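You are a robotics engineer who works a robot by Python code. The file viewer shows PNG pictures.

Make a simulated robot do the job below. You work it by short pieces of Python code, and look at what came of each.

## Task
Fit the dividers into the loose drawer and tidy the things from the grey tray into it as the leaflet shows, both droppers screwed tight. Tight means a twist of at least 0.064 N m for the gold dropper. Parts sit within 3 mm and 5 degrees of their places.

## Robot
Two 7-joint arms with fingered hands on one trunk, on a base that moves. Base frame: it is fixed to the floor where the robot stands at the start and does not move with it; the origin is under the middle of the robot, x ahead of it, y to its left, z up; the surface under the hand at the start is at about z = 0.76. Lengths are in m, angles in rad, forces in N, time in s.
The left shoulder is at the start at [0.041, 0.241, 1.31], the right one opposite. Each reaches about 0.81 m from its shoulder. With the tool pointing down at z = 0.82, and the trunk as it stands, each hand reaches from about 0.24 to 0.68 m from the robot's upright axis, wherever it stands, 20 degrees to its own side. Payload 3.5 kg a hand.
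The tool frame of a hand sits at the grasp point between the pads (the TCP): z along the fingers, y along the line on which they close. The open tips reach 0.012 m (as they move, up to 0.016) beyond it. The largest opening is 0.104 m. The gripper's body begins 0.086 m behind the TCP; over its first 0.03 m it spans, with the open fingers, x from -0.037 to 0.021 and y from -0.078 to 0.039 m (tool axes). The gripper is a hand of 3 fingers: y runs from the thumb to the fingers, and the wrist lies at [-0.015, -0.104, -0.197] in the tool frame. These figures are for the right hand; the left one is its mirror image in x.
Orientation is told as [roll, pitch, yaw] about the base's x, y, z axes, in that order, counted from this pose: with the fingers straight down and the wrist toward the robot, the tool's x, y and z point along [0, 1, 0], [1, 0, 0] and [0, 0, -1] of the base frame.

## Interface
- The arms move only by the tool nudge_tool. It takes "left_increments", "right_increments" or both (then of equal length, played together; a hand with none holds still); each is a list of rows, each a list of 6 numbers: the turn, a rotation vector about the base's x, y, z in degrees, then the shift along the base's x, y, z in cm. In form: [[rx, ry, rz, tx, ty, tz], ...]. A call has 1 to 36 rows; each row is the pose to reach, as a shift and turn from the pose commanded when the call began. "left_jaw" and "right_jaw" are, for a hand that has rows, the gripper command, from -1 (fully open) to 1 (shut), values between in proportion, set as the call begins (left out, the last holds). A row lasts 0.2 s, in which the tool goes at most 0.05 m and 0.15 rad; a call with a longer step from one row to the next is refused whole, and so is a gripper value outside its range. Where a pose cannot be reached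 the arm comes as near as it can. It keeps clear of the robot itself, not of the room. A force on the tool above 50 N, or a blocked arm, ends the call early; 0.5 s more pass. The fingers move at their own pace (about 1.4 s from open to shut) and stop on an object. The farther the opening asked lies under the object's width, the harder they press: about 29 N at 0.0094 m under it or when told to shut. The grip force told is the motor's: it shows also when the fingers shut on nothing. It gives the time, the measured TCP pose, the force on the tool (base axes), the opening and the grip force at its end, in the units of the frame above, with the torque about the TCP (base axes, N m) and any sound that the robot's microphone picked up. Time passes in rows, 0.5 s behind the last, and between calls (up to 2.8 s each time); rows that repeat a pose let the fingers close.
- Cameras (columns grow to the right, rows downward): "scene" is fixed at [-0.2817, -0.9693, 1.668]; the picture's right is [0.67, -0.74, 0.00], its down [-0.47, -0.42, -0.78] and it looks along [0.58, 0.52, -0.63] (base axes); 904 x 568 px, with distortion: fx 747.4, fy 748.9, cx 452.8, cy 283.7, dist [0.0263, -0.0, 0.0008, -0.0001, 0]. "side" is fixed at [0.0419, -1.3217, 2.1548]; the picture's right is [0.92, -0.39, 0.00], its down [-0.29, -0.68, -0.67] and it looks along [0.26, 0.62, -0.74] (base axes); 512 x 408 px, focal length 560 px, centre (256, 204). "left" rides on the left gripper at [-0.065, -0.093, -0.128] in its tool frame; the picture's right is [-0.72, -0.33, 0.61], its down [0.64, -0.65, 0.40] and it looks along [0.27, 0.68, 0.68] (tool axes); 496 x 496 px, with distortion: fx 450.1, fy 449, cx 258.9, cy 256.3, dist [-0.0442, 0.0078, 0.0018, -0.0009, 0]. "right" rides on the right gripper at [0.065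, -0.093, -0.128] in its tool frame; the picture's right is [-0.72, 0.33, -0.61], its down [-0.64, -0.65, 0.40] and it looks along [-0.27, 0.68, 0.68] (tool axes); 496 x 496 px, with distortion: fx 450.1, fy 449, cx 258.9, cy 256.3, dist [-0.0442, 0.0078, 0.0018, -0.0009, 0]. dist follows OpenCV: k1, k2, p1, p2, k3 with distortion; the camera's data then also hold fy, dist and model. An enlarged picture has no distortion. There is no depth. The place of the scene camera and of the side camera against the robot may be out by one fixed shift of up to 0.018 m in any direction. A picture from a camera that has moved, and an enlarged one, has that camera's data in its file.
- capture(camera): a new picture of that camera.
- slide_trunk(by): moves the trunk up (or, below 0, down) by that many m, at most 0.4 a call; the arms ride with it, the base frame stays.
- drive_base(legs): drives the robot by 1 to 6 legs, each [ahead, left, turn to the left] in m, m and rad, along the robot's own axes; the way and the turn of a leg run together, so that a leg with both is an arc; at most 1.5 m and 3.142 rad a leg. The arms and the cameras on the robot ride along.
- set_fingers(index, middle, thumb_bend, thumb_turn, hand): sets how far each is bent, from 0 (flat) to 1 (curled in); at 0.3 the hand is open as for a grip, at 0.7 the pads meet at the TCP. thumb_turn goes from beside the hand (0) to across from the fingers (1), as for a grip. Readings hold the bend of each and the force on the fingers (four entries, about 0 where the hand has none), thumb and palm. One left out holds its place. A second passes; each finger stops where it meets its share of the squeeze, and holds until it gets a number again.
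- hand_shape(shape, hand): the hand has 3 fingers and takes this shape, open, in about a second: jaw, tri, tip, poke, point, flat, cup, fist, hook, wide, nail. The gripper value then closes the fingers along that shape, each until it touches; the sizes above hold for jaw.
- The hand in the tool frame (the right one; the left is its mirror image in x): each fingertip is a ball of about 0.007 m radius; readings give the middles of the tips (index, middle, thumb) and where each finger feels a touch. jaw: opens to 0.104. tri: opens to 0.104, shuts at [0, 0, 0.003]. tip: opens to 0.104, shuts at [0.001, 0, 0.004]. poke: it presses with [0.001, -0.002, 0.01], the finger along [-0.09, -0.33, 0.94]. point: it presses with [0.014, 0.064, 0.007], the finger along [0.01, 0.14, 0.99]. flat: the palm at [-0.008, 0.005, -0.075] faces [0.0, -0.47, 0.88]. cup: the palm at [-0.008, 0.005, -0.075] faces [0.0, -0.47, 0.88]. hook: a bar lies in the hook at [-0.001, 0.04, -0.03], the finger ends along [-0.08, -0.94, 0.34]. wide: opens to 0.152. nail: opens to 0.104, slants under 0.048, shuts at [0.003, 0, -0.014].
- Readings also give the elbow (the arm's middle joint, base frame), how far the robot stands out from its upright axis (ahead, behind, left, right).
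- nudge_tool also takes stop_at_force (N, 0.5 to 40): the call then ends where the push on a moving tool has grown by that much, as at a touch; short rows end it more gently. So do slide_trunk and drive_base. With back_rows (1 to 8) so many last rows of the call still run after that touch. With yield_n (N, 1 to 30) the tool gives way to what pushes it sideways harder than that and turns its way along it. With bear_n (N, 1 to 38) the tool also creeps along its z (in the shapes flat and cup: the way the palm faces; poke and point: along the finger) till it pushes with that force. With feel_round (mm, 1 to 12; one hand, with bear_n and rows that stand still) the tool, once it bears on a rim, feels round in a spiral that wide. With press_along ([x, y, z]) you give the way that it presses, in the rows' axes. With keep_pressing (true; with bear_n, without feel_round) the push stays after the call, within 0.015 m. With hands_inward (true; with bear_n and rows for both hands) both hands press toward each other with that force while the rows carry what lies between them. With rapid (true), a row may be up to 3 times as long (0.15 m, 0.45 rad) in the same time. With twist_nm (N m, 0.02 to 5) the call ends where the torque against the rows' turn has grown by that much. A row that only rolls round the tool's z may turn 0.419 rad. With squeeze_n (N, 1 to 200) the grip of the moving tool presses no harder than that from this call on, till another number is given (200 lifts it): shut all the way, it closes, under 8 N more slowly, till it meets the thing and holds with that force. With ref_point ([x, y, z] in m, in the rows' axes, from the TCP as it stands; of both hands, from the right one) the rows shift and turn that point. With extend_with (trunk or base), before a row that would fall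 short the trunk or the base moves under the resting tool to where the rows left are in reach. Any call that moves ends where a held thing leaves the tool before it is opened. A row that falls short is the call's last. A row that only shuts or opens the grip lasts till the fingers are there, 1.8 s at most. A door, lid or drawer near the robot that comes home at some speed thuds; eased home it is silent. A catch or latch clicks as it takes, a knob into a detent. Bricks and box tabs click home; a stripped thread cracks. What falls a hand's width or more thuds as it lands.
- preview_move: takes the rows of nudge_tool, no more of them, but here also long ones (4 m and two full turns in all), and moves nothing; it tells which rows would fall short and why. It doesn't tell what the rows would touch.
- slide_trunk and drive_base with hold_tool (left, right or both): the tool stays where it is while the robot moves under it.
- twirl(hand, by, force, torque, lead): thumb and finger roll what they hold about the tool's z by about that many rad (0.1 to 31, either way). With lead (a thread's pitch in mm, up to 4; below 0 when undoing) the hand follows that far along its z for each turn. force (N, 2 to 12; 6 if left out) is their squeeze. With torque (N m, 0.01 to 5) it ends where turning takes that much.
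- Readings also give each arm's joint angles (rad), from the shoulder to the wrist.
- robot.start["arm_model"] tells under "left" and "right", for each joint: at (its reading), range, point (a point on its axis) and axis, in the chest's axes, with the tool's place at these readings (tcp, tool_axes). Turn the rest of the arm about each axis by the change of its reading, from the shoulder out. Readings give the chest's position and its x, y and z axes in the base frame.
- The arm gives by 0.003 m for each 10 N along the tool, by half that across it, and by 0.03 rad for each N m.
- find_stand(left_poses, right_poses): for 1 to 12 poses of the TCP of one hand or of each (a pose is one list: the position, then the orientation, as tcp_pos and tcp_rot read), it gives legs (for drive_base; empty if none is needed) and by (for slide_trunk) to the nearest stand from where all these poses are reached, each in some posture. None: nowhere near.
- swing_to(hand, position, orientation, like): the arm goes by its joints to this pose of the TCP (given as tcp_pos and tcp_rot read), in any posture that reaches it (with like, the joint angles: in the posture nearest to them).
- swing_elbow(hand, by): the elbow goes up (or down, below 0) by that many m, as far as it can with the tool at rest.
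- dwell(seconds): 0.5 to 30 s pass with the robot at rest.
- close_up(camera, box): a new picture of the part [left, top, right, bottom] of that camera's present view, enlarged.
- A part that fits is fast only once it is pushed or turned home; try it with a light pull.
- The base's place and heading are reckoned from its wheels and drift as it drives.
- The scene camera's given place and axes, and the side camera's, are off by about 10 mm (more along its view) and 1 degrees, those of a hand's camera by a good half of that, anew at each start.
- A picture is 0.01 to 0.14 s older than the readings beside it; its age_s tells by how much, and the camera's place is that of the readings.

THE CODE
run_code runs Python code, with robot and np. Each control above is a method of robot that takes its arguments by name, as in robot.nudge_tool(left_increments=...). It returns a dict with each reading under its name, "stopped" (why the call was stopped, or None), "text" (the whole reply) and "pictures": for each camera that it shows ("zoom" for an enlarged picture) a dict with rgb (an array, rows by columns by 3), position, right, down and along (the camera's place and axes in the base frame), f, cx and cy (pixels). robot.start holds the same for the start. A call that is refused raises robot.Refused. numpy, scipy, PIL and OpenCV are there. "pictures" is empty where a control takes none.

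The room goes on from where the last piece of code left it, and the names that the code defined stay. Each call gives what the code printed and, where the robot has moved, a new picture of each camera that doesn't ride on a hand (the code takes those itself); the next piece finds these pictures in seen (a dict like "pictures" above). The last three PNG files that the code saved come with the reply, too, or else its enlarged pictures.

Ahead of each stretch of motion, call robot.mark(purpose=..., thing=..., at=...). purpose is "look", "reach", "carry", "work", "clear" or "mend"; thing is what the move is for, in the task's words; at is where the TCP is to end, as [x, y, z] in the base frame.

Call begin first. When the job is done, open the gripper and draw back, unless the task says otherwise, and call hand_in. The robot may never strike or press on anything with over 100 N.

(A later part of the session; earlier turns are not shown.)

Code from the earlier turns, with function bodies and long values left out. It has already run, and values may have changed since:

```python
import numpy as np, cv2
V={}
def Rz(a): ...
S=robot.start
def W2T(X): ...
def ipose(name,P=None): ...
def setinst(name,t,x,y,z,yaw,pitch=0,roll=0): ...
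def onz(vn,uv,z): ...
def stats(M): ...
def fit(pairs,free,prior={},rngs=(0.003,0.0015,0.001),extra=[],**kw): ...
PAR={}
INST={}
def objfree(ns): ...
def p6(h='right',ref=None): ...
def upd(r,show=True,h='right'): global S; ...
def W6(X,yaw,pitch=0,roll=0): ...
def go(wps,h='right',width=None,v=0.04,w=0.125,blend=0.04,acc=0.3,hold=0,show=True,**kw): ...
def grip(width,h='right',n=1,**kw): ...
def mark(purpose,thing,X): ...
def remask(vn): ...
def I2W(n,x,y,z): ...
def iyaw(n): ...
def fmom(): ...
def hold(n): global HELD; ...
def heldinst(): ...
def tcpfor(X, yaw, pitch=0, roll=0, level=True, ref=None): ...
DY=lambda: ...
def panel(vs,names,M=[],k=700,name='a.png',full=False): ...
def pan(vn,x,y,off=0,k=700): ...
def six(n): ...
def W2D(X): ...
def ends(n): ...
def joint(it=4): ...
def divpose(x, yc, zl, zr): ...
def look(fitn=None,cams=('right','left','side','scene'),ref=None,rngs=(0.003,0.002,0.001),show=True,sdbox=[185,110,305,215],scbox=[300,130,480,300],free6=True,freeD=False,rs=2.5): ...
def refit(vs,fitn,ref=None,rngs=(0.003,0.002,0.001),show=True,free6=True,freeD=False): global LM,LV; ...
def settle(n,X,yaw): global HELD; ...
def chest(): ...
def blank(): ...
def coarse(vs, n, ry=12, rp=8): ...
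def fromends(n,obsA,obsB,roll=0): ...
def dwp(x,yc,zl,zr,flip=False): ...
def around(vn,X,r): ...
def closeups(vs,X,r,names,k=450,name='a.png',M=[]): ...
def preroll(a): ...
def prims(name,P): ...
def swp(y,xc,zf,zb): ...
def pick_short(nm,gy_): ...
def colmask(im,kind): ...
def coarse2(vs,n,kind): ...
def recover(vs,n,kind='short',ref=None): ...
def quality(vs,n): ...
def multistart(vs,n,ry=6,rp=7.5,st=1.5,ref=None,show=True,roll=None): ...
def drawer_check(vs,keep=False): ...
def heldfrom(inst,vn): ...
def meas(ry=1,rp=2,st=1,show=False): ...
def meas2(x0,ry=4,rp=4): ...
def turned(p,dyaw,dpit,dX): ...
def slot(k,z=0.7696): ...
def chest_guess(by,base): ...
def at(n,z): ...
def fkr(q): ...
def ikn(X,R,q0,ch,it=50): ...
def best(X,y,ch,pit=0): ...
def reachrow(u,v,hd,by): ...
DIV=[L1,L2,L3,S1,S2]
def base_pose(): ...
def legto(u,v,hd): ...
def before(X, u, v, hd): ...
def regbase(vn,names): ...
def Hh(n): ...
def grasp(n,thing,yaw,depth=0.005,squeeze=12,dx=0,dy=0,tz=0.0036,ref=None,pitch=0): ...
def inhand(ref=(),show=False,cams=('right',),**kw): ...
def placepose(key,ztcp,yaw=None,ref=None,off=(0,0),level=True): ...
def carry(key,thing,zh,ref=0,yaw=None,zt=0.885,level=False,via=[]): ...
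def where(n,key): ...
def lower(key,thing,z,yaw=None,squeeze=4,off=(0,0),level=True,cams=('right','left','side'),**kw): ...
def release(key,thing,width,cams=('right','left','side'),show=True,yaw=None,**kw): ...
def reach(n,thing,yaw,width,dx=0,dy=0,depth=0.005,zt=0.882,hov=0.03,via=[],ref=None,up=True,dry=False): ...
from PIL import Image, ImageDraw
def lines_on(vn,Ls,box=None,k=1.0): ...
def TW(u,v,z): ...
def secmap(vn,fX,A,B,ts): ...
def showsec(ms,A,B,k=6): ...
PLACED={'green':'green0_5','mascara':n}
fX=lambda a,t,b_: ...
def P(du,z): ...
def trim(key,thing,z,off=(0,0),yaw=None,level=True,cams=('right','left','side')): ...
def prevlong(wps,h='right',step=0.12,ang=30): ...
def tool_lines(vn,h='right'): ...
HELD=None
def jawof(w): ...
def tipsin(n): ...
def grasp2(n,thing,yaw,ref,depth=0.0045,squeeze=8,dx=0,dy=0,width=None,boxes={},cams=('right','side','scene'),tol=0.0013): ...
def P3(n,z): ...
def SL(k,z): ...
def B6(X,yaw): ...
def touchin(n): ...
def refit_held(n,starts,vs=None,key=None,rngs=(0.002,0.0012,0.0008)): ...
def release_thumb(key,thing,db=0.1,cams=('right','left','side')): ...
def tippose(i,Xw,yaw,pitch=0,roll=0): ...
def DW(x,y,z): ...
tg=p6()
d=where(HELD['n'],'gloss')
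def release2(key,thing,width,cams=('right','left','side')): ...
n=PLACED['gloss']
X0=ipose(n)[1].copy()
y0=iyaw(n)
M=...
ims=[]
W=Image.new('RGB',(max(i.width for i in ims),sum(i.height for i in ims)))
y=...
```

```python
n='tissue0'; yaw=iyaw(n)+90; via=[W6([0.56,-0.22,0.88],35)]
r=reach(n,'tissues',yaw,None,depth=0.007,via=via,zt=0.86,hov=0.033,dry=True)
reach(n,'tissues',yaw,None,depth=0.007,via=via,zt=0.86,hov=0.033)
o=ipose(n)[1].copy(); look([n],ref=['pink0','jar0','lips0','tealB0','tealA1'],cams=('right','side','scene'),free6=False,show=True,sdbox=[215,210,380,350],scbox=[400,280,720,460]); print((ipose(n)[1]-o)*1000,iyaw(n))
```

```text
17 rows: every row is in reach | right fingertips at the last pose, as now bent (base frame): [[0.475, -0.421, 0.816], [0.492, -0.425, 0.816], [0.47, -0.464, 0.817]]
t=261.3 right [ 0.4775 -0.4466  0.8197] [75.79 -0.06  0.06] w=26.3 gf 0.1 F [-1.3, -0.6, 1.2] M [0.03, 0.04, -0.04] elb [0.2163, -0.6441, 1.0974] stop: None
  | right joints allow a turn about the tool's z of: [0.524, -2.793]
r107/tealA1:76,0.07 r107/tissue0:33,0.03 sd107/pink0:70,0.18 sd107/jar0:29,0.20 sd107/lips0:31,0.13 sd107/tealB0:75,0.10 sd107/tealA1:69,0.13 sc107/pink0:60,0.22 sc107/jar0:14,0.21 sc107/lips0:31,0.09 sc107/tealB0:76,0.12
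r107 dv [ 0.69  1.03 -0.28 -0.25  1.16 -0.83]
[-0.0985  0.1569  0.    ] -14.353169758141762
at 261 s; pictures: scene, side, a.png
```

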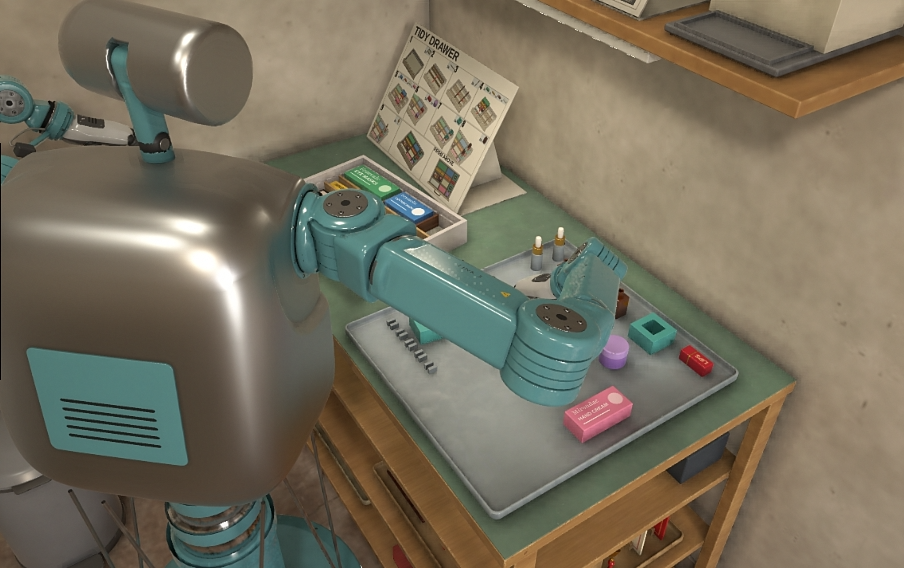

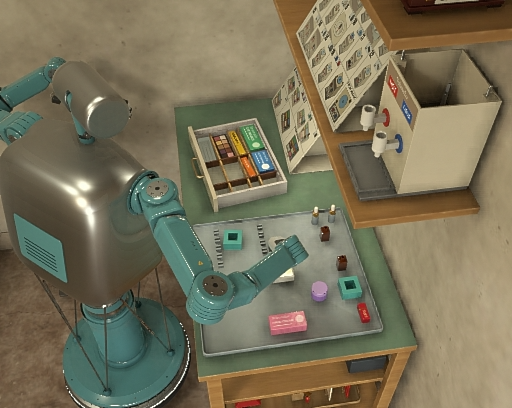

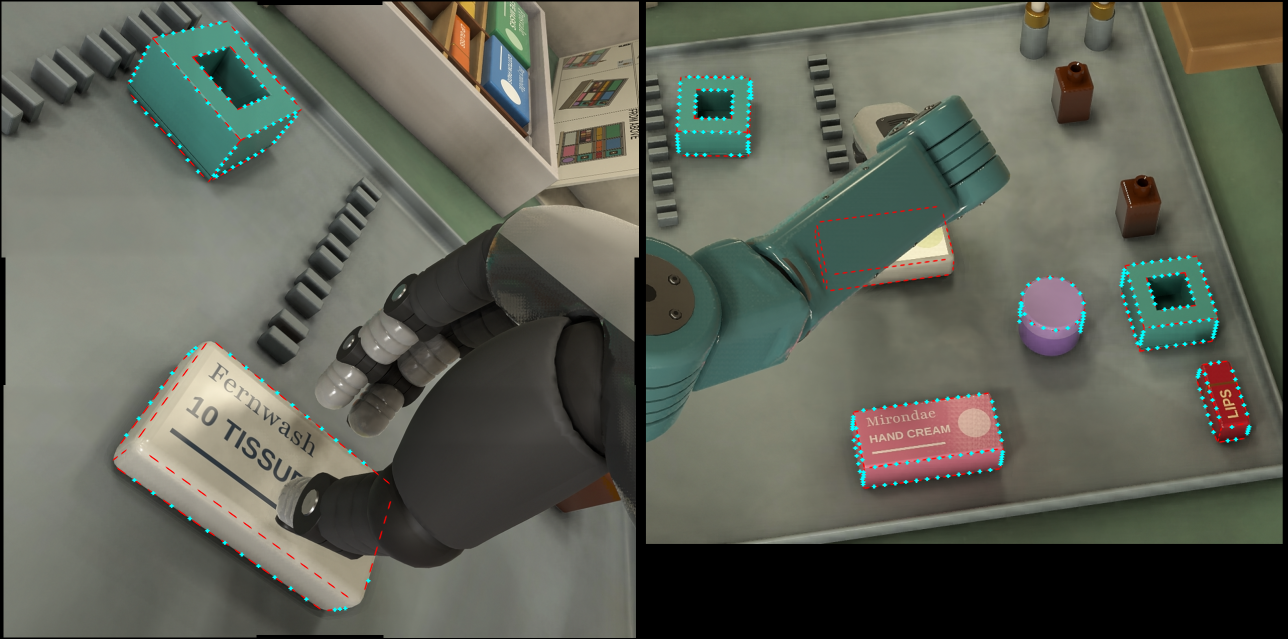

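```python
s=V['r107']['rgb'].shape[1]/640
for uv,z in [((283,363),0.7669),((258,340),0.7669),((297,348),0.777)]: print(np.round(W2T(onz('r107',np.array(uv)*s,z)),4))
BX=dict(sdbox=[215,210,380,350],scbox=[400,280,720,460]); n='tissue0'; yaw=iyaw(n)+90
g=I2W(n,0,0,Hh(n)-0.0068+0.0034); mark('reach','tissues',g)
go([W6(g+[0,0,0.024],yaw),W6(g+[0,0,0.012],yaw),W6(g,yaw)],width=0.063,v=[0.005,0.008,0.005],blend=0.003,stop_at_force=3); fmom()
look([n],ref=['pink0','jar0','lips0','tealB0','tealA1'],cams=('right','side','scene'),free6=False,show=False,**BX); blank(); print(np.round(tipsin(n),1))
```

```text
[0.2447 0.3364 0.7669]
[0.2295 0.3373 0.7669]
[0.2439 0.3396 0.777 ]
t=263.1 right [ 0.477  -0.4463  0.7879] [75.62  0.17 -0.29] w=63.2 gf 0.1 F [0.3, -0.5, -0.2] M [0.02, 0.05, -0.03] elb [0.2264, -0.6443, 1.0934] stop: None
  | right joints allow a turn about the tool's z of: [0.524, -2.793]
fingers [0.0, 0.1, 0.0, 0.0, 0.0, 0.1] touch None tips [[0.0048, 0.0384, 0.0042], [-0.0111, 0.0387, 0.0039], [0.0004, -0.0389, 0.0031]] moment None
r108/tealA1:56,0.13 r108/tissue0:18,0.05 sd108/pink0:70,0.20 sd108/jar0:28,0.20 sd108/lips0:31,0.15 sd108/tealB0:75,0.10 sd108/tealA1:69,0.14 sc108/pink0:61,0.24 sc108/jar0:14,0.20 sc108/lips0:31,0.08 sc108/tealB0:76,0.12
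r108 dv [-0.79 -0.16  1.03 -0.7   0.34 -0.62]
[[ -5.8  38.5  16. ]
 [ 10.1  38.8  16.4]
 [ -1.5 -38.8  17.4]]
at 263 s; pictures: scene, side, a.png
```

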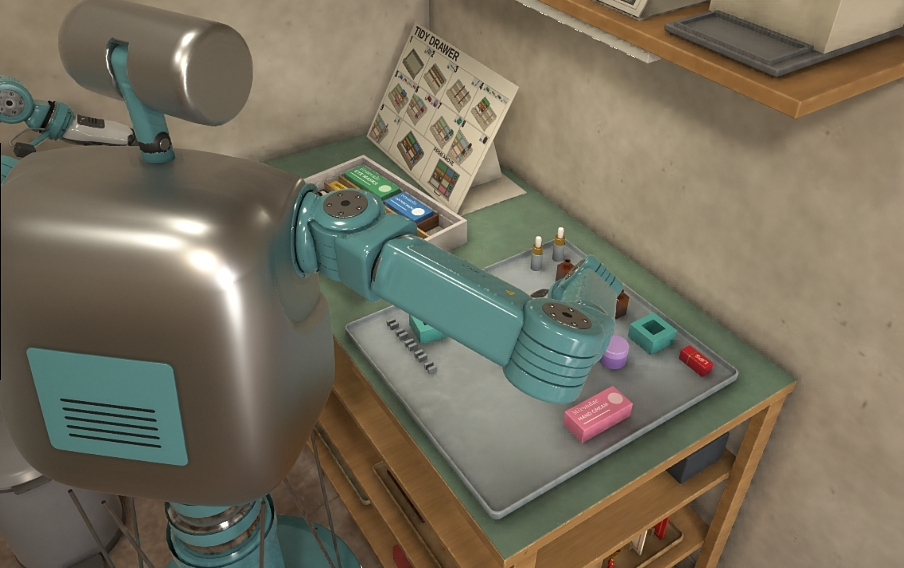

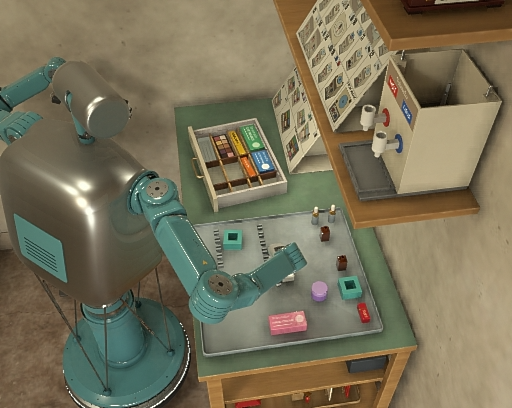

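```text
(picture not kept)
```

```python
grip(0.0,squeeze_n=7); fmom()
if S['right_grasp_force']<5: r=robot.dwell(seconds=0.5); upd(r); fmom()
look([n],ref=['pink0','jar0','lips0','tealB0','tealA1'],cams=('right','side','scene'),free6=False,show=False,**BX); hold(n); print(-HELD['R'].T@HELD['t'],touchin(n))
tt=np.array(S['right_touch'],float); ft=np.array(S['right_fingertips']); ok=np.abs(tt[:,2]-ft[:,2]).max()<0.0025 and S['right_grasp_force']>5; print(ok)
p=p6(); tg=placepose('tissue',0.84,ref=0,level=False); via=[W6([0.53,-0.22,0.875],35)]
r=prevlong([np.r_[p[:2],0.865,p[3:]]]+via+[np.r_[tg[:2],0.875,tg[3:]],tg,np.r_[tg[:2],0.81,tg[3:]]])
if 'every row' in r['text'] and ok:
    carry('tissue','tissues',0.84,via=via,zt=0.875); fmom()
    look(ref=['D']+DIV,cams=('right','left','side'),show=False); where(HELD['n'],'tissue'); print(-HELD['R'].T@HELD['t']); panel(LV[:2],[HELD['n']],[],full=True,k=760)
```

```text
t=264.2 right [ 0.477  -0.4464  0.7879] [75.62  0.23 -0.29] w=48.5 gf 7.4 F [0.1, -0.5, -0.6] M [-0.04, -0.03, 0.01] elb [0.2264, -0.6443, 1.0934] stop: None
  | left_mean force: [-0.09, 0.1, 0.06] | right_mean force: [-0.12, 0.09, -0.05] | right_touch: [[0.0055, 0.0253, 0.0038], [-0.0112, 0.0242, 0.0045], [0.0, -0.0269, 0.0037]] | right joints allow a turn about the tool's z of: [0.524, -2.793]
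fingers [1.3, 1.1, 0.0, 0.0, 2.7, 0.1] touch [[0.0055, 0.0253, 0.0038], [-0.0112, 0.0242, 0.0045], [0.0, -0.0269, 0.0037]] tips [[0.006, 0.0295, 0.0047], [-0.011, 0.0296, 0.0038], [-0.0003, -0.0336, 0.0031]] moment 0.005170000000000001
r109/tealA1:54,0.09 r109/tissue0:21,0.05 sd109/pink0:70,0.20 sd109/jar0:28,0.22 sd109/lips0:31,0.15 sd109/tealB0:75,0.11 sd109/tealA1:69,0.13 sc109/pink0:61,0.24 sc109/jar0:14,0.20 sc109/lips0:31,0.08 sc109/tealB0:76,0.13
r109 dv [-0.15  0.14  0.89 -0.64  0.58 -0.92]
[-0.001   0.0029  0.0201] [[-6.7, 28.1, 16.1], [10.0, 27.2, 15.5], [-0.7, -24.0, 16.5]]
True
7 every row is in reach
t=268.4 right [0.5217 0.0032 0.8402] [-5.34 -0.17  0.23] w=46.7 gf 7.1 F [0.8, 0.4, 0.4] M [-0.01, -0.01, 0.02] elb [0.4843, -0.2645, 1.076] stop: None
  | right_touch: [[0.0064, 0.0248, 0.004], [-0.0107, 0.0252, 0.0035], [-0.0002, -0.0269, 0.0027]] | right joints allow a turn about the tool's z of: [1.571, -3.491]
fingers [3.8, 2.9, 0.1, 0.0, 6.9, 0.0] touch [[0.0064, 0.0248, 0.004], [-0.0107, 0.0252, 0.0035], [-0.0002, -0.0269, 0.0027]] tips [[0.006, 0.0295, 0.0047], [-0.011, 0.0296, 0.0038], [-0.0004, -0.0328, 0.0031]] moment 0.005329999999999997
r110/D:63,0.35 r110/L1_3:50,0.20 r110/L2_4:30,0.16 r110/L3b_5:47,0.17 r110/S1_11:77,0.13 r110/S2_19:9,0.14 r110/tissue0_1:21,0.12 l110/D:287,0.27 l110/L1_3:36,0.18 l110/L2_4:49,0.17 l110/L3b_5:87,0.14 l110/S1_11:55,0.27 l110/S2_19:20,0.10 l110/tissue0_1:31,0.10 sd110/D:80,0.21
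r110 dv [ 0.55  0.61  0.13  0.39  0.35 -1.71]
tissue0_1 off slot mm [-0.6 -0.6 49.2] yaw 0.2 pitch 2.7 roll 1.0
[-0.0001  0.003   0.0196]
at 268 s; pictures: scene, side, a.png
```

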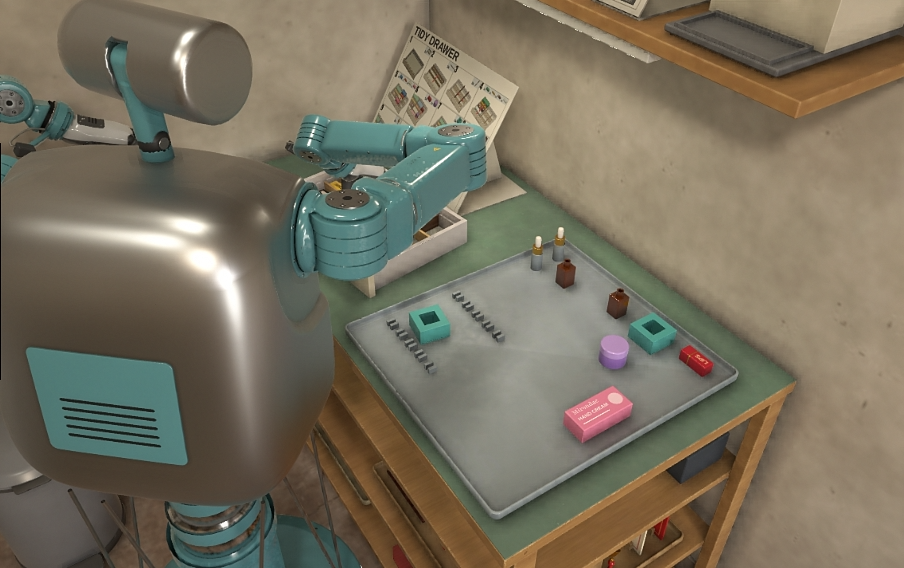

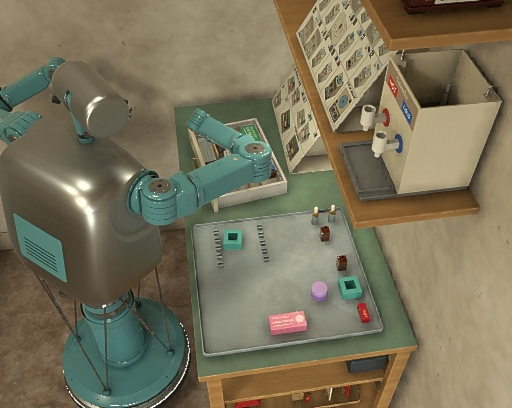

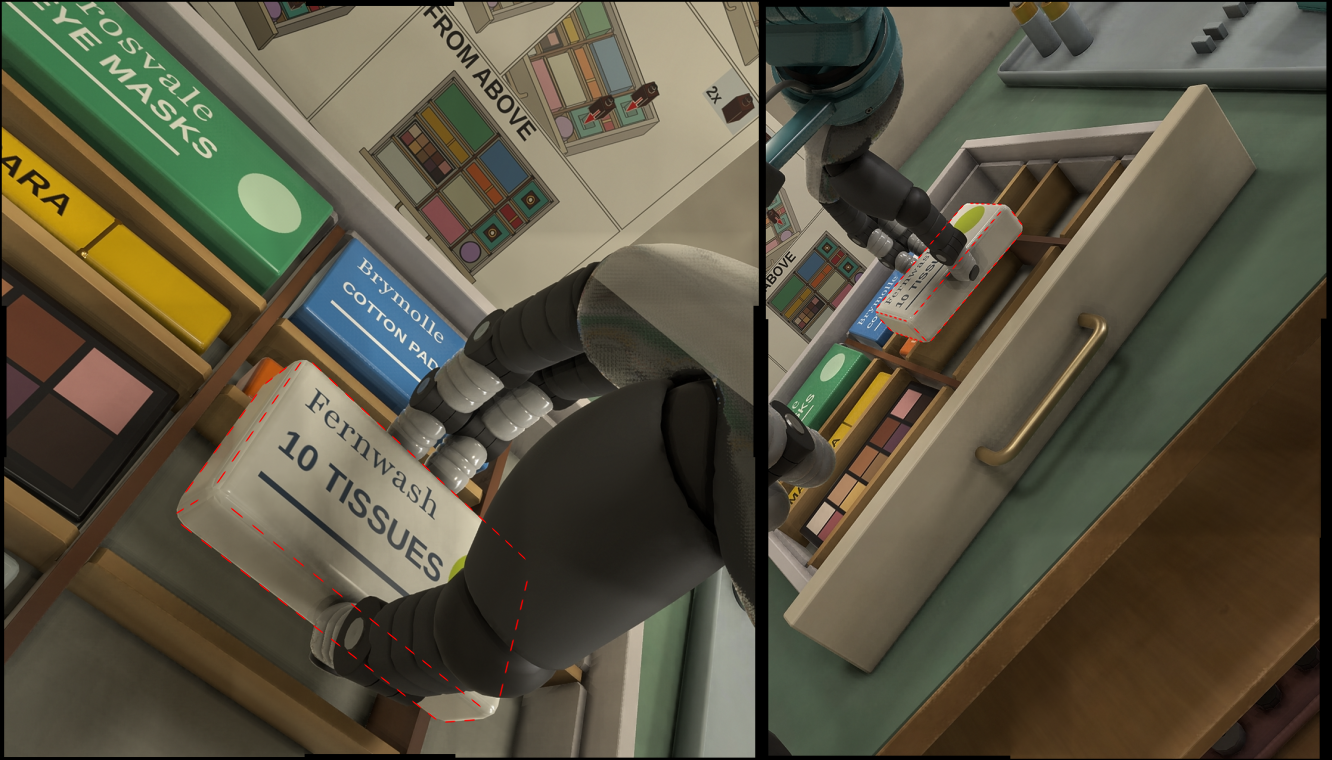

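```python
tg=placepose('tissue',0.8108,off=(-0.0005,0),level=True); tg[4]=0; tg[3]-=0.5; mid=tg.copy(); mid[2]=0.825; mark('carry','tissues',tg); print(tg)
go([mid,tg],v=0.006,w=0.02,blend=0.003,stop_at_force=3,squeeze_n=5); fmom()
look(ref=['D']+DIV,cams=('right','left','side'),show=False); d=where(HELD['n'],'tissue'); print(p6())
if np.hypot(d[0]+0.3,d[1])<1.3 and not S['stopped']: release2('tissue','tissues',0.057)
else: panel(LV[:2],[HELD['n']],[],full=True,k=760)
```

```text
[ 0.5226  0.005   0.8108 -6.0702  0.     -2.4448]
t=270.1 right [0.5219 0.0059 0.8122] [-6.55  0.06 -2.29] w=47.3 gf 4.8 F [-0.8, 0.4, -1.1] M [0.0, 0.0, 0.01] elb [0.4814, -0.251, 1.0695] stop: None
  | right_touch: [[0.0056, 0.0249, 0.0039], [-0.0104, 0.0242, 0.004], [0.0014, -0.0258, 0.0022]] | right joints allow a turn about the tool's z of: [1.571, -3.142]
fingers [2.8, 2.3, 0.0, 0.1, 5.1, 0.0] touch [[0.0056, 0.0249, 0.0039], [-0.0104, 0.0242, 0.004], [0.0014, -0.0258, 0.0022]] tips [[0.006, 0.0295, 0.0047], [-0.011, 0.0296, 0.0038], [0.0011, -0.0332, 0.003]] moment 0.015379999999999998
r111/D:42,0.09 r111/L1_3:43,0.16 r111/L2_4:28,0.12 r111/L3b_5:42,0.08 r111/S1_11:80,0.10 r111/S2_19:2,0.20 r111/tissue0_2:19,0.09 l111/D:277,0.28 l111/L1_3:49,0.22 l111/L2_4:42,0.17 l111/L3b_5:87,0.19 l111/S1_11:54,0.22 l111/S2_19:20,0.13 l111/tissue0_2:27,0.07 sd111/D:97,0.21 sd111/S2_19:2,0.18
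r111 dv [-1.32 -0.66 -1.43  0.55 -0.09 -2.42]
tissue0_2 off slot mm [ 0.1 -0.4 22.6] yaw -1.2 pitch -1.7 roll -0.6
[ 0.5224  0.0058  0.8098 -6.6279  0.0109 -2.3624]
t=271.1 right [0.5217 0.0062 0.8126] [-6.55  0.06 -2.29] w=56.3 gf 0.1 F [-0.7, 0.0, -0.2] M [0.02, -0.01, 0.0] elb [0.48, -0.2515, 1.0703] stop: None
  | left_mean force: [0.0, 0.02, 0.03] | right_mean force: [0.2, -0.01, -0.18] | right joints allow a turn about the tool's z of: [1.571, -3.142]
fingers [0.1, 0.1, 0.0, 0.0, 0.1, 0.1] touch None tips [[0.0056, 0.0353, 0.0042], [-0.0106, 0.0346, 0.0047], [0.0013, -0.0372, 0.0031]] moment None
r112/D:43,0.09 r112/L1_3:44,0.13 r112/L2_4:46,0.12 r112/L3b_5:38,0.20 r112/S1_11:79,0.14 r112/S2_19:1,0.40 r112/tissue0_2:19,0.06 l112/D:278,0.28 l112/L1_3:51,0.22 l112/L2_4:62,0.18 l112/L3b_5:84,0.19 l112/S1_11:55,0.28 l112/S2_19:35,0.09 l112/tissue0_2:14,0.21 sd112/D:97,0.21 sd112/S2_19:2,0.18
r112 dv [-0.82 -1.36 -1.54  0.37 -0.01 -2.49]
tissue0_2 off slot mm [-0.   1.4  0. ] yaw -1.1 pitch 0.0 roll 0.0
at 271 s; pictures: scene, side, a.png
```

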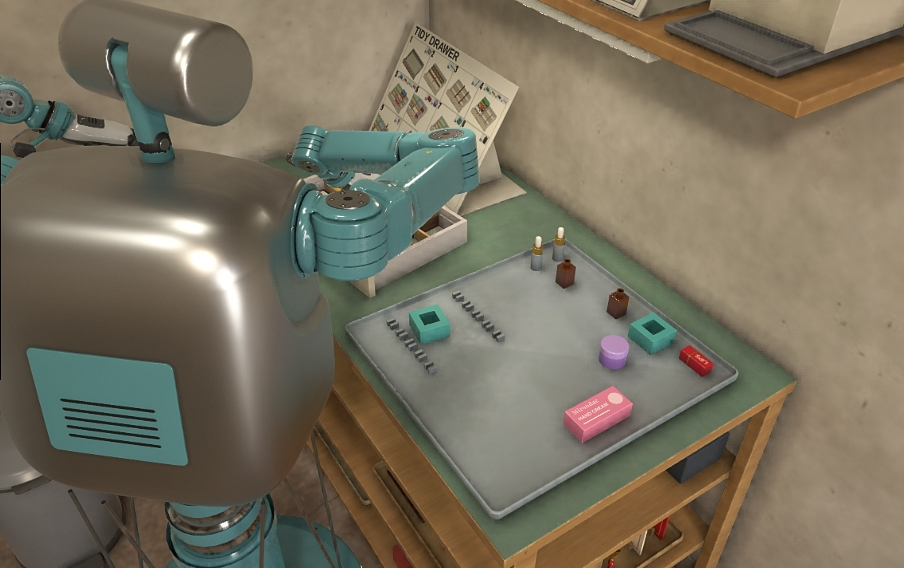

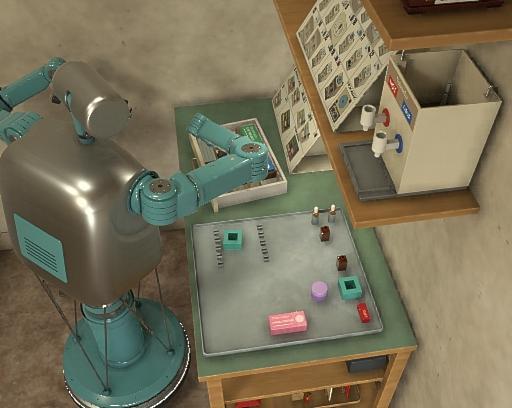

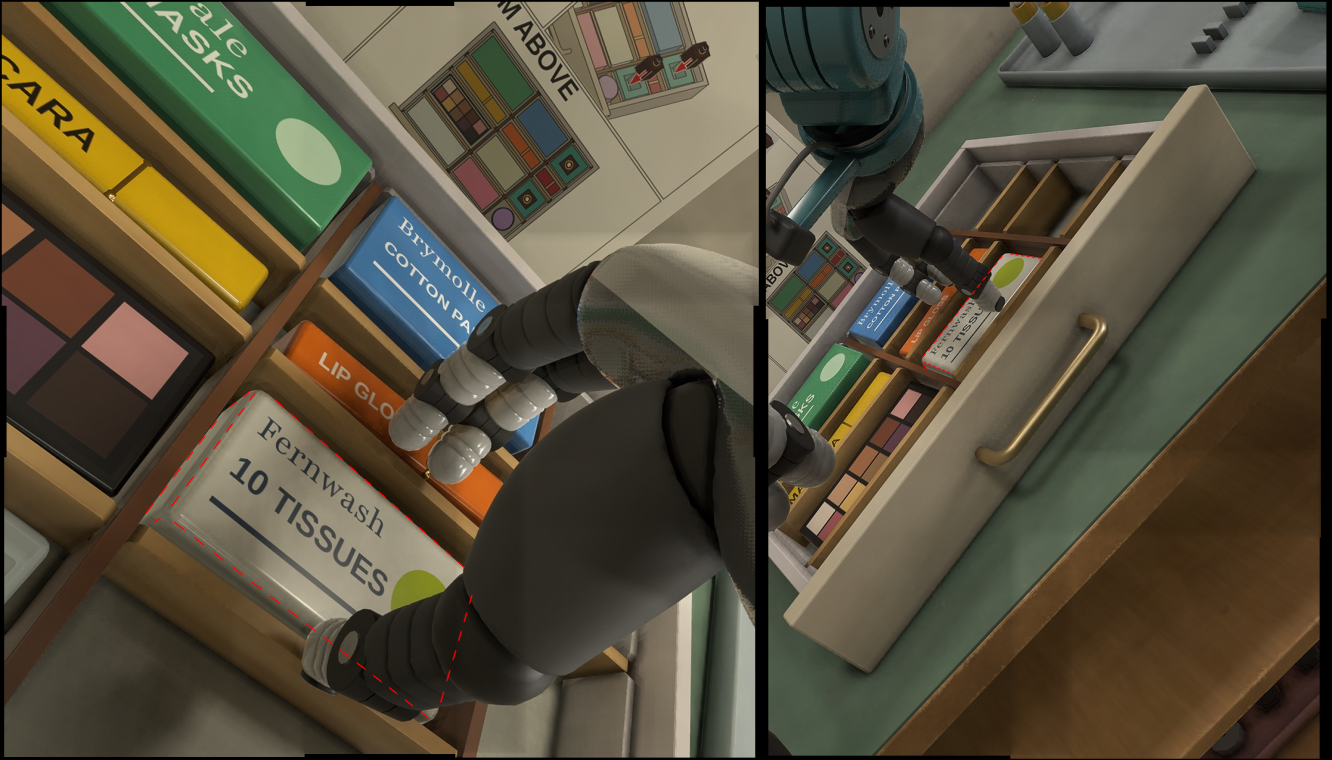

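```python
n='pink0'; yaw=iyaw(n)+90; via=[W6([0.52,-0.28,0.88],30)]
r=reach(n,'pink box (hand cream)',yaw,None,depth=0.0045,via=via,zt=0.87,hov=0.028,dry=True)
reach(n,'pink box (hand cream)',yaw,None,depth=0.0045,via=via,zt=0.87,hov=0.028)
BX=dict(sdbox=[245,240,385,350],scbox=[520,280,730,460])
o=ipose(n)[1].copy(); look([n],ref=['jar0','lips0','tealB0','tealA1','botB0'],cams=('right','side','scene'),free6=False,show=True,**BX); print((ipose(n)[1]-o)*1000,iyaw(n))
```

```text
21 rows: every row is in reach | right fingertips at the last pose, as now bent (base frame): [[0.439, -0.571, 0.821], [0.456, -0.575, 0.821], [0.427, -0.642, 0.822]]
t=276.2 right [ 0.4361 -0.611   0.8257] [75.9  0.   0. ] w=56.6 gf 0.1 F [1.0, -0.5, 0.8] M [-0.04, -0.02, 0.0] elb [0.1601, -0.6414, 1.0772] stop: None
  | right joints allow a turn about the tool's z of: [1.92, -1.92]
r113/tealB0:5,0.09 r113/tealA1:42,0.13 r113/pink0:59,0.17 sd113/jar0:11,0.36 sd113/lips0:30,0.15 sd113/tealB0:75,0.09 sd113/botB0:53,0.34 sc113/botB0:33,0.20 sc113/pink0:22,0.21
r113 dv [ 0.13  1.71 -1.84 -1.06  0.66  0.93]
[-0.7396  0.211   0.    ] -14.777918179996233
at 276 s; pictures: scene, side, a.png
```

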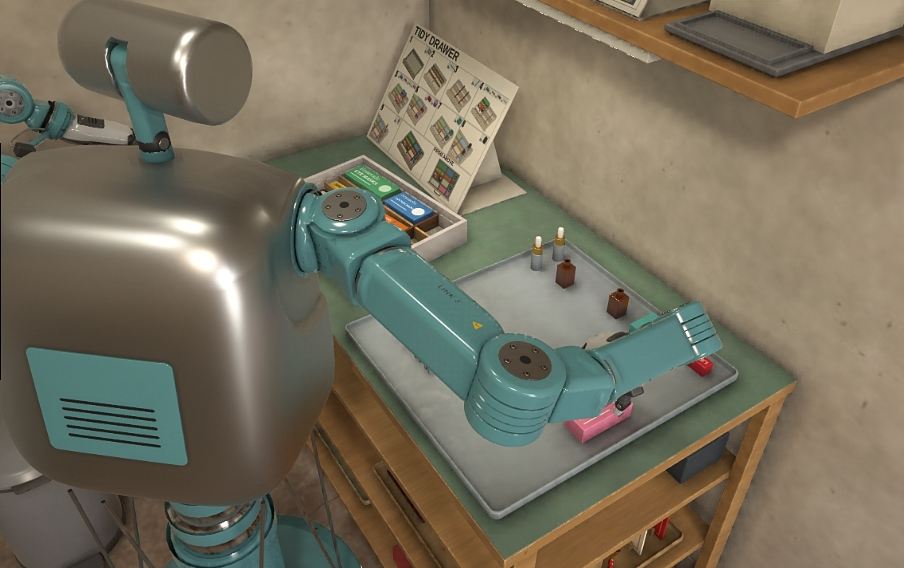

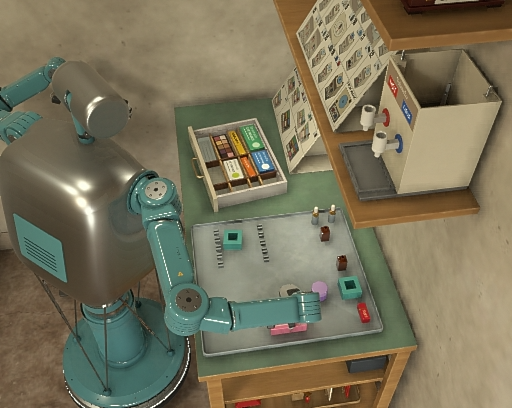

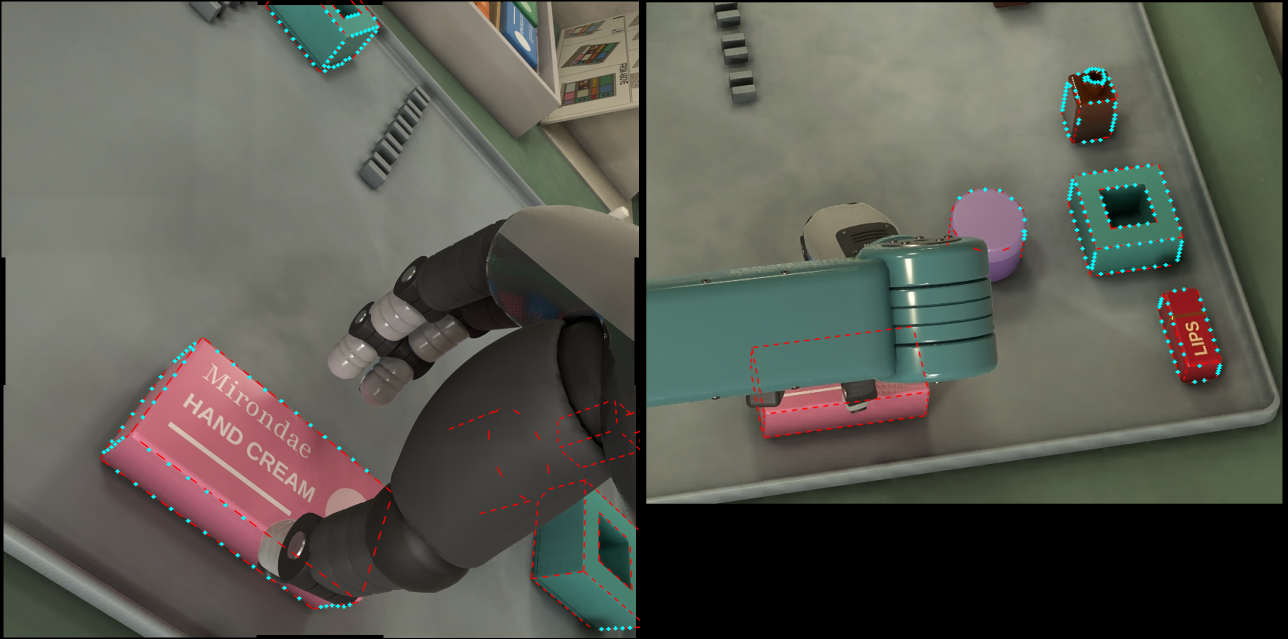

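```python
n='pink0'
ok=grasp2(n,'pink box (hand cream)',iyaw(n)+90,['jar0','lips0','tealB0','tealA1','botB0'],depth=0.0047,squeeze=8,boxes=BX,tol=0.0015)
if S['right_grasp_force']<5: r=robot.dwell(seconds=0.5); upd(r); fmom()
tt=np.array(S['right_touch'],float); ft=np.array(S['right_fingertips']); ok=ok and np.abs(tt[:,2]-ft[:,2]).max()<0.002 and S['right_grasp_force']>5; print(ok,touchin(n))
p=p6(); tg=placepose('pink',0.865,ref=0,level=False); via=[W6([0.5,-0.28,0.875],35)]
r=prevlong([np.r_[p[:2],0.865,p[3:]]]+via+[np.r_[tg[:2],0.885,tg[3:]],tg,np.r_[tg[:2],0.838,tg[3:]]])
if 'every row' in r['text'] and ok:
    carry('pink','pink box (hand cream)',0.865,via=via,zt=0.882); fmom()
    look(ref=['D']+DIV,cams=('right','left','side'),show=False); where(HELD['n'],'pink'); print(-HELD['R'].T@HELD['t']); panel(LV[:2],[HELD['n']],[],full=True,k=760)
```

```text
t=278.1 right [ 0.4363 -0.6119  0.792 ] [75.44  0.17 -0.34] w=56.6 gf 0.0 F [-0.2, 0.0, -0.7] M [0.01, -0.02, 0.0] elb [0.1638, -0.638, 1.0659] stop: None
  | right joints allow a turn about the tool's z of: [1.047, -1.92]
r114/tealA1:12,0.71 r114/pink0:42,0.13 sd114/jar0:25,0.18 sd114/lips0:31,0.16 sd114/tealB0:75,0.10 sd114/botB0:54,0.36 sc114/botB0:52,0.18 sc114/pink0:5,0.26
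r114 dv [-3.49  1.04 -0.64  0.49  1.29 -0.52]
err mm [ 1.4  0.7 -2.6]
t=278.7 right [ 0.4335 -0.613   0.7937] [75.5   0.06 -0.06] w=56.6 gf 0.0 F [0.2, 0.3, 0.1] M [0.0, -0.01, 0.03] elb [0.1635, -0.6381, 1.064] stop: None
  | right joints allow a turn about the tool's z of: [1.047, -1.92]
t=280.1 right [ 0.4335 -0.6132  0.7936] [75.5   0.06 -0.06] w=40.8 gf 8.1 F [0.0, -0.6, -0.2] M [0.04, 0.0, -0.02] elb [0.1635, -0.6381, 1.064] stop: None
  | left_mean force: [-0.21, 0.09, -0.21] | right_mean force: [-0.02, 0.23, 0.16] | right_touch: [[0.0058, 0.0213, 0.0035], [-0.0111, 0.0223, 0.0039], [0.0006, -0.0242, 0.0022]] | right joints allow a turn about the tool's z of: [1.047, -1.92]
fingers [4.8, 2.8, 0.0, 0.0, 7.6, 0.1] touch [[0.0058, 0.0213, 0.0035], [-0.0111, 0.0223, 0.0039], [0.0006, -0.0242, 0.0022]] tips [[0.0063, 0.0276, 0.0044], [-0.0097, 0.0271, 0.0036], [0.0002, -0.0287, 0.0026]] moment 0.007800000000000003
r115/tealA1:15,0.36 r115/pink0:43,0.18 sd115/jar0:25,0.18 sd115/lips0:31,0.15 sd115/tealB0:75,0.09 sd115/botB0:53,0.36 sc115/botB0:52,0.18 sc115/pink0:6,0.24
r115 dv [-1.24 -0.43  0.01 -0.61  0.9  -0.4 ]
TCP in part [-2.1  0.5 26.3] tips [[-9.3, 27.8, 21.8], [6.7, 27.9, 22.7], [-1.4, -28.2, 23.8]]
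True [[-8.6, 21.6, 22.7], [8.3, 23.1, 22.4], [-2.0, -23.7, 24.1]]
9 right hand would fall short: row 4, 5, 6, 7, 8, 9 (row 4: joint 4 at its end (1 is at the shoulder); short by 0.019 m and 0.035 rad; another posture of the arm reaches the last pose; with extend_with the robot looks for a place from which the rows are in reach)
at 280 s; pictures: scene, side, a.png
```

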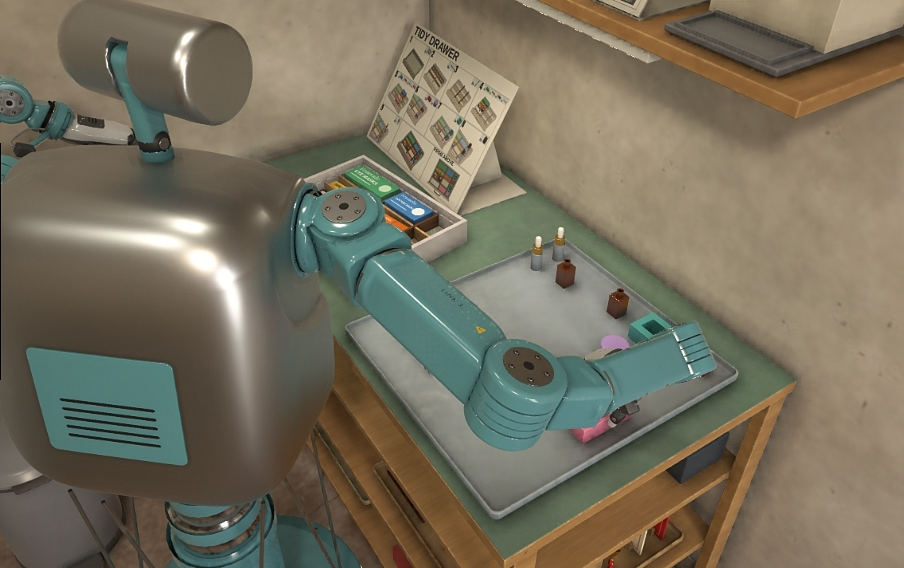

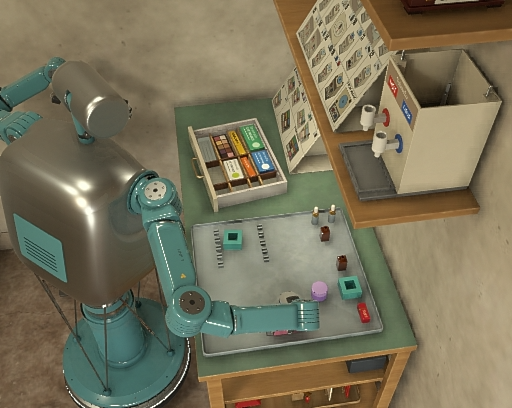

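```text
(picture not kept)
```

```python
via=[W6([0.535,-0.42,0.878],50),W6([0.54,-0.22,0.885],22)]
r=prevlong([np.r_[p[:2],0.865,p[3:]]]+via+[np.r_[tg[:2],0.885,tg[3:]],tg,np.r_[tg[:2],0.838,tg[3:]]],step=0.06)
if 'every row' in r['text'] and ok:
    carry('pink','pink box (hand cream)',0.865,via=via,zt=0.882); fmom()
    look(ref=['D']+DIV,cams=('right','left','side'),show=False); where(HELD['n'],'pink'); print(-HELD['R'].T@HELD['t']); panel(LV[:2],[HELD['n']],[],full=True,k=760)
```

```text
17 every row is in reach
t=285.3 right [0.4591 0.0154 0.8679] [-4.48 -0.29  0.29] w=40.1 gf 8.0 F [0.1, -0.3, -1.8] M [0.03, 0.04, -0.01] elb [0.4763, -0.2311, 1.1272] stop: None
  | right_touch: [[0.0059, 0.0221, 0.0036], [-0.0107, 0.0217, 0.0052], [0.0002, -0.0241, 0.0019]] | right joints allow a turn about the tool's z of: [1.047, -1.571]
fingers [4.9, 2.8, 0.1, 0.0, 7.7, 0.0] touch [[0.0059, 0.0221, 0.0036], [-0.0107, 0.0217, 0.0052], [0.0002, -0.0241, 0.0019]] tips [[0.0063, 0.0276, 0.0044], [-0.0097, 0.0271, 0.0036], [0.0002, -0.0287, 0.0026]] moment 0.0025899999999999955
r116/D:113,0.18 r116/L1_3:63,0.15 r116/L2_4:58,0.16 r116/L3b_5:28,0.24 r116/S1_11:86,0.12 r116/S2_19:8,0.11 r116/pink0_1:48,0.16 l116/D:280,0.26 l116/L1_3:30,0.19 l116/L2_4:36,0.18 l116/L3b_5:86,0.14 l116/S1_11:55,0.27 l116/S2_19:12,0.10 l116/pink0_1:61,0.30 sd116/D:105,0.10 sd116/L1_3:11,0.60 sd116/L2_4:8,0.17 sd116/L3b_5:3,0.32 sd116/S2_19:33,0.09
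r116 dv [ 2.79  1.37 -3.33  1.06  1.06 -0.21]
pink0_1 off slot mm [-0.6  3.6 71.3] yaw 0.8 pitch -0.5 roll -0.6
[-0.0009  0.0023  0.0268]
at 285 s; pictures: scene, side, a.png
```

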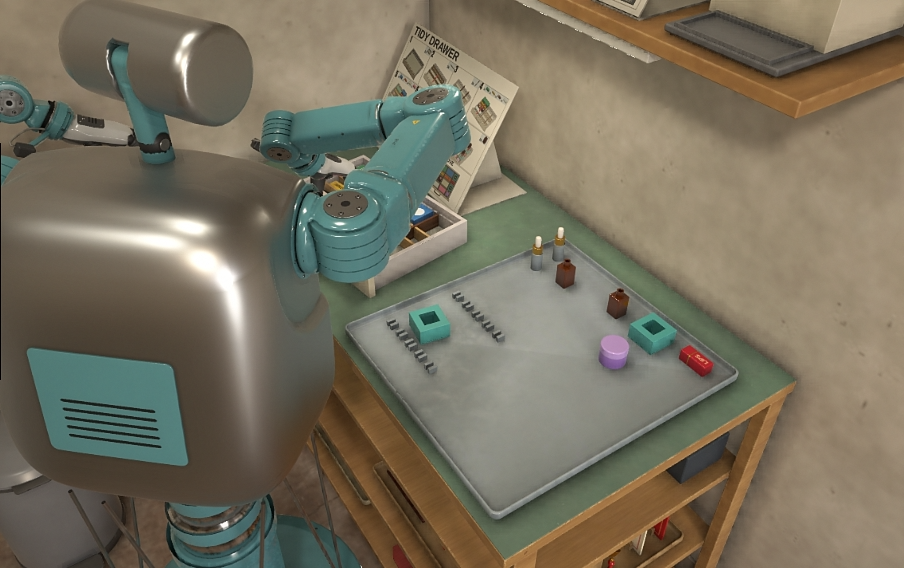

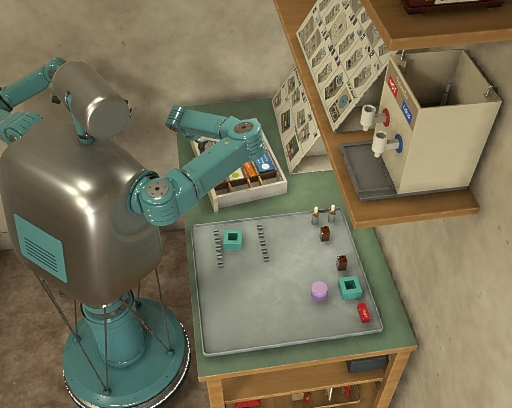

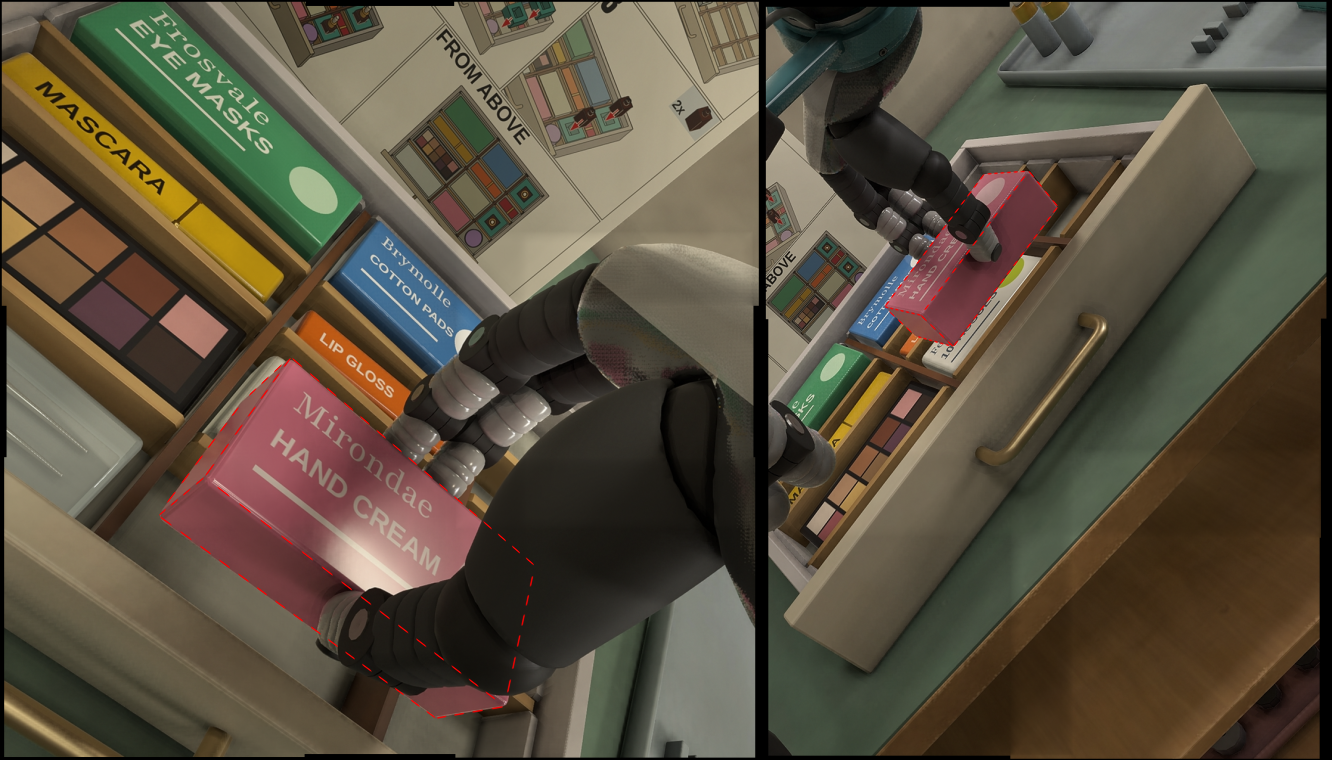

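```python
tg=placepose('pink',0.8398,off=(-0.0002,-0.0003),level=False); mid=tg.copy(); mid[2]=0.851; mark('carry','pink box (hand cream)',tg); print(tg)
go([mid,tg],v=0.006,w=0.02,blend=0.003,stop_at_force=2.5,squeeze_n=6); fmom()
look(ref=['D']+DIV,cams=('right','left','side'),show=False); d=where(HELD['n'],'pink'); print(p6())
if np.hypot(d[0]+0.2,d[1]+0.3)<1.1 and not S['stopped'] and p6()[2]>0.8385: release2('pink','pink box (hand cream)',0.052)
else: panel(LV[:2],[HELD['n']],[],full=True,k=760)
```

```text
[ 0.4602  0.0127  0.8398 -5.4402  0.      0.    ]
t=286.9 right [0.4602 0.0094 0.8384] [-5.4  -0.4  -0.52] w=40.1 gf 5.8 F [-0.2, 1.7, -0.2] M [0.0, 0.03, 0.01] elb [0.4786, -0.2282, 1.1111] stop: None
  | right_touch: [[0.0062, 0.0202, 0.0042], [-0.0113, 0.0204, 0.0038], [0.0001, -0.0237, 0.0025]] | right joints allow a turn about the tool's z of: [1.047, -1.571]
fingers [4.2, 2.1, 0.0, 0.1, 6.3, 0.1] touch [[0.0062, 0.0202, 0.0042], [-0.0113, 0.0204, 0.0038], [0.0001, -0.0237, 0.0025]] tips [[0.0049, 0.0257, 0.0049], [-0.0097, 0.0271, 0.0036], [0.0001, -0.0292, 0.0027]] moment -0.0016799999999999996
r117/D:80,0.13 r117/L1_3:53,0.17 r117/L2_4:53,0.11 r117/L3b_5:29,0.25 r117/S1_11:83,0.10 r117/S2_19:6,0.08 r117/pink0_2:50,0.20 l117/D:266,0.24 l117/L1_3:46,0.18 l117/L2_4:37,0.12 l117/L3b_5:57,0.21 l117/S1_11:53,0.12 l117/pink0_2:45,0.17 sd117/D:110,0.13 sd117/L1_3:9,0.61 sd117/L2_4:6,0.21 sd117/L3b_5:2,0.26 sd117/S2_19:30,0.09
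r117 dv [ 0.69  0.4  -3.72  0.26  0.77 -0.9 ]
pink0_2 off slot mm [ 0.5 -2.1 41.7] yaw -0.5 pitch -1.8 roll -0.4
[ 0.4604  0.0102  0.8375 -5.6131 -0.3747 -0.4783]
at 287 s; pictures: scene, side, a.png
```

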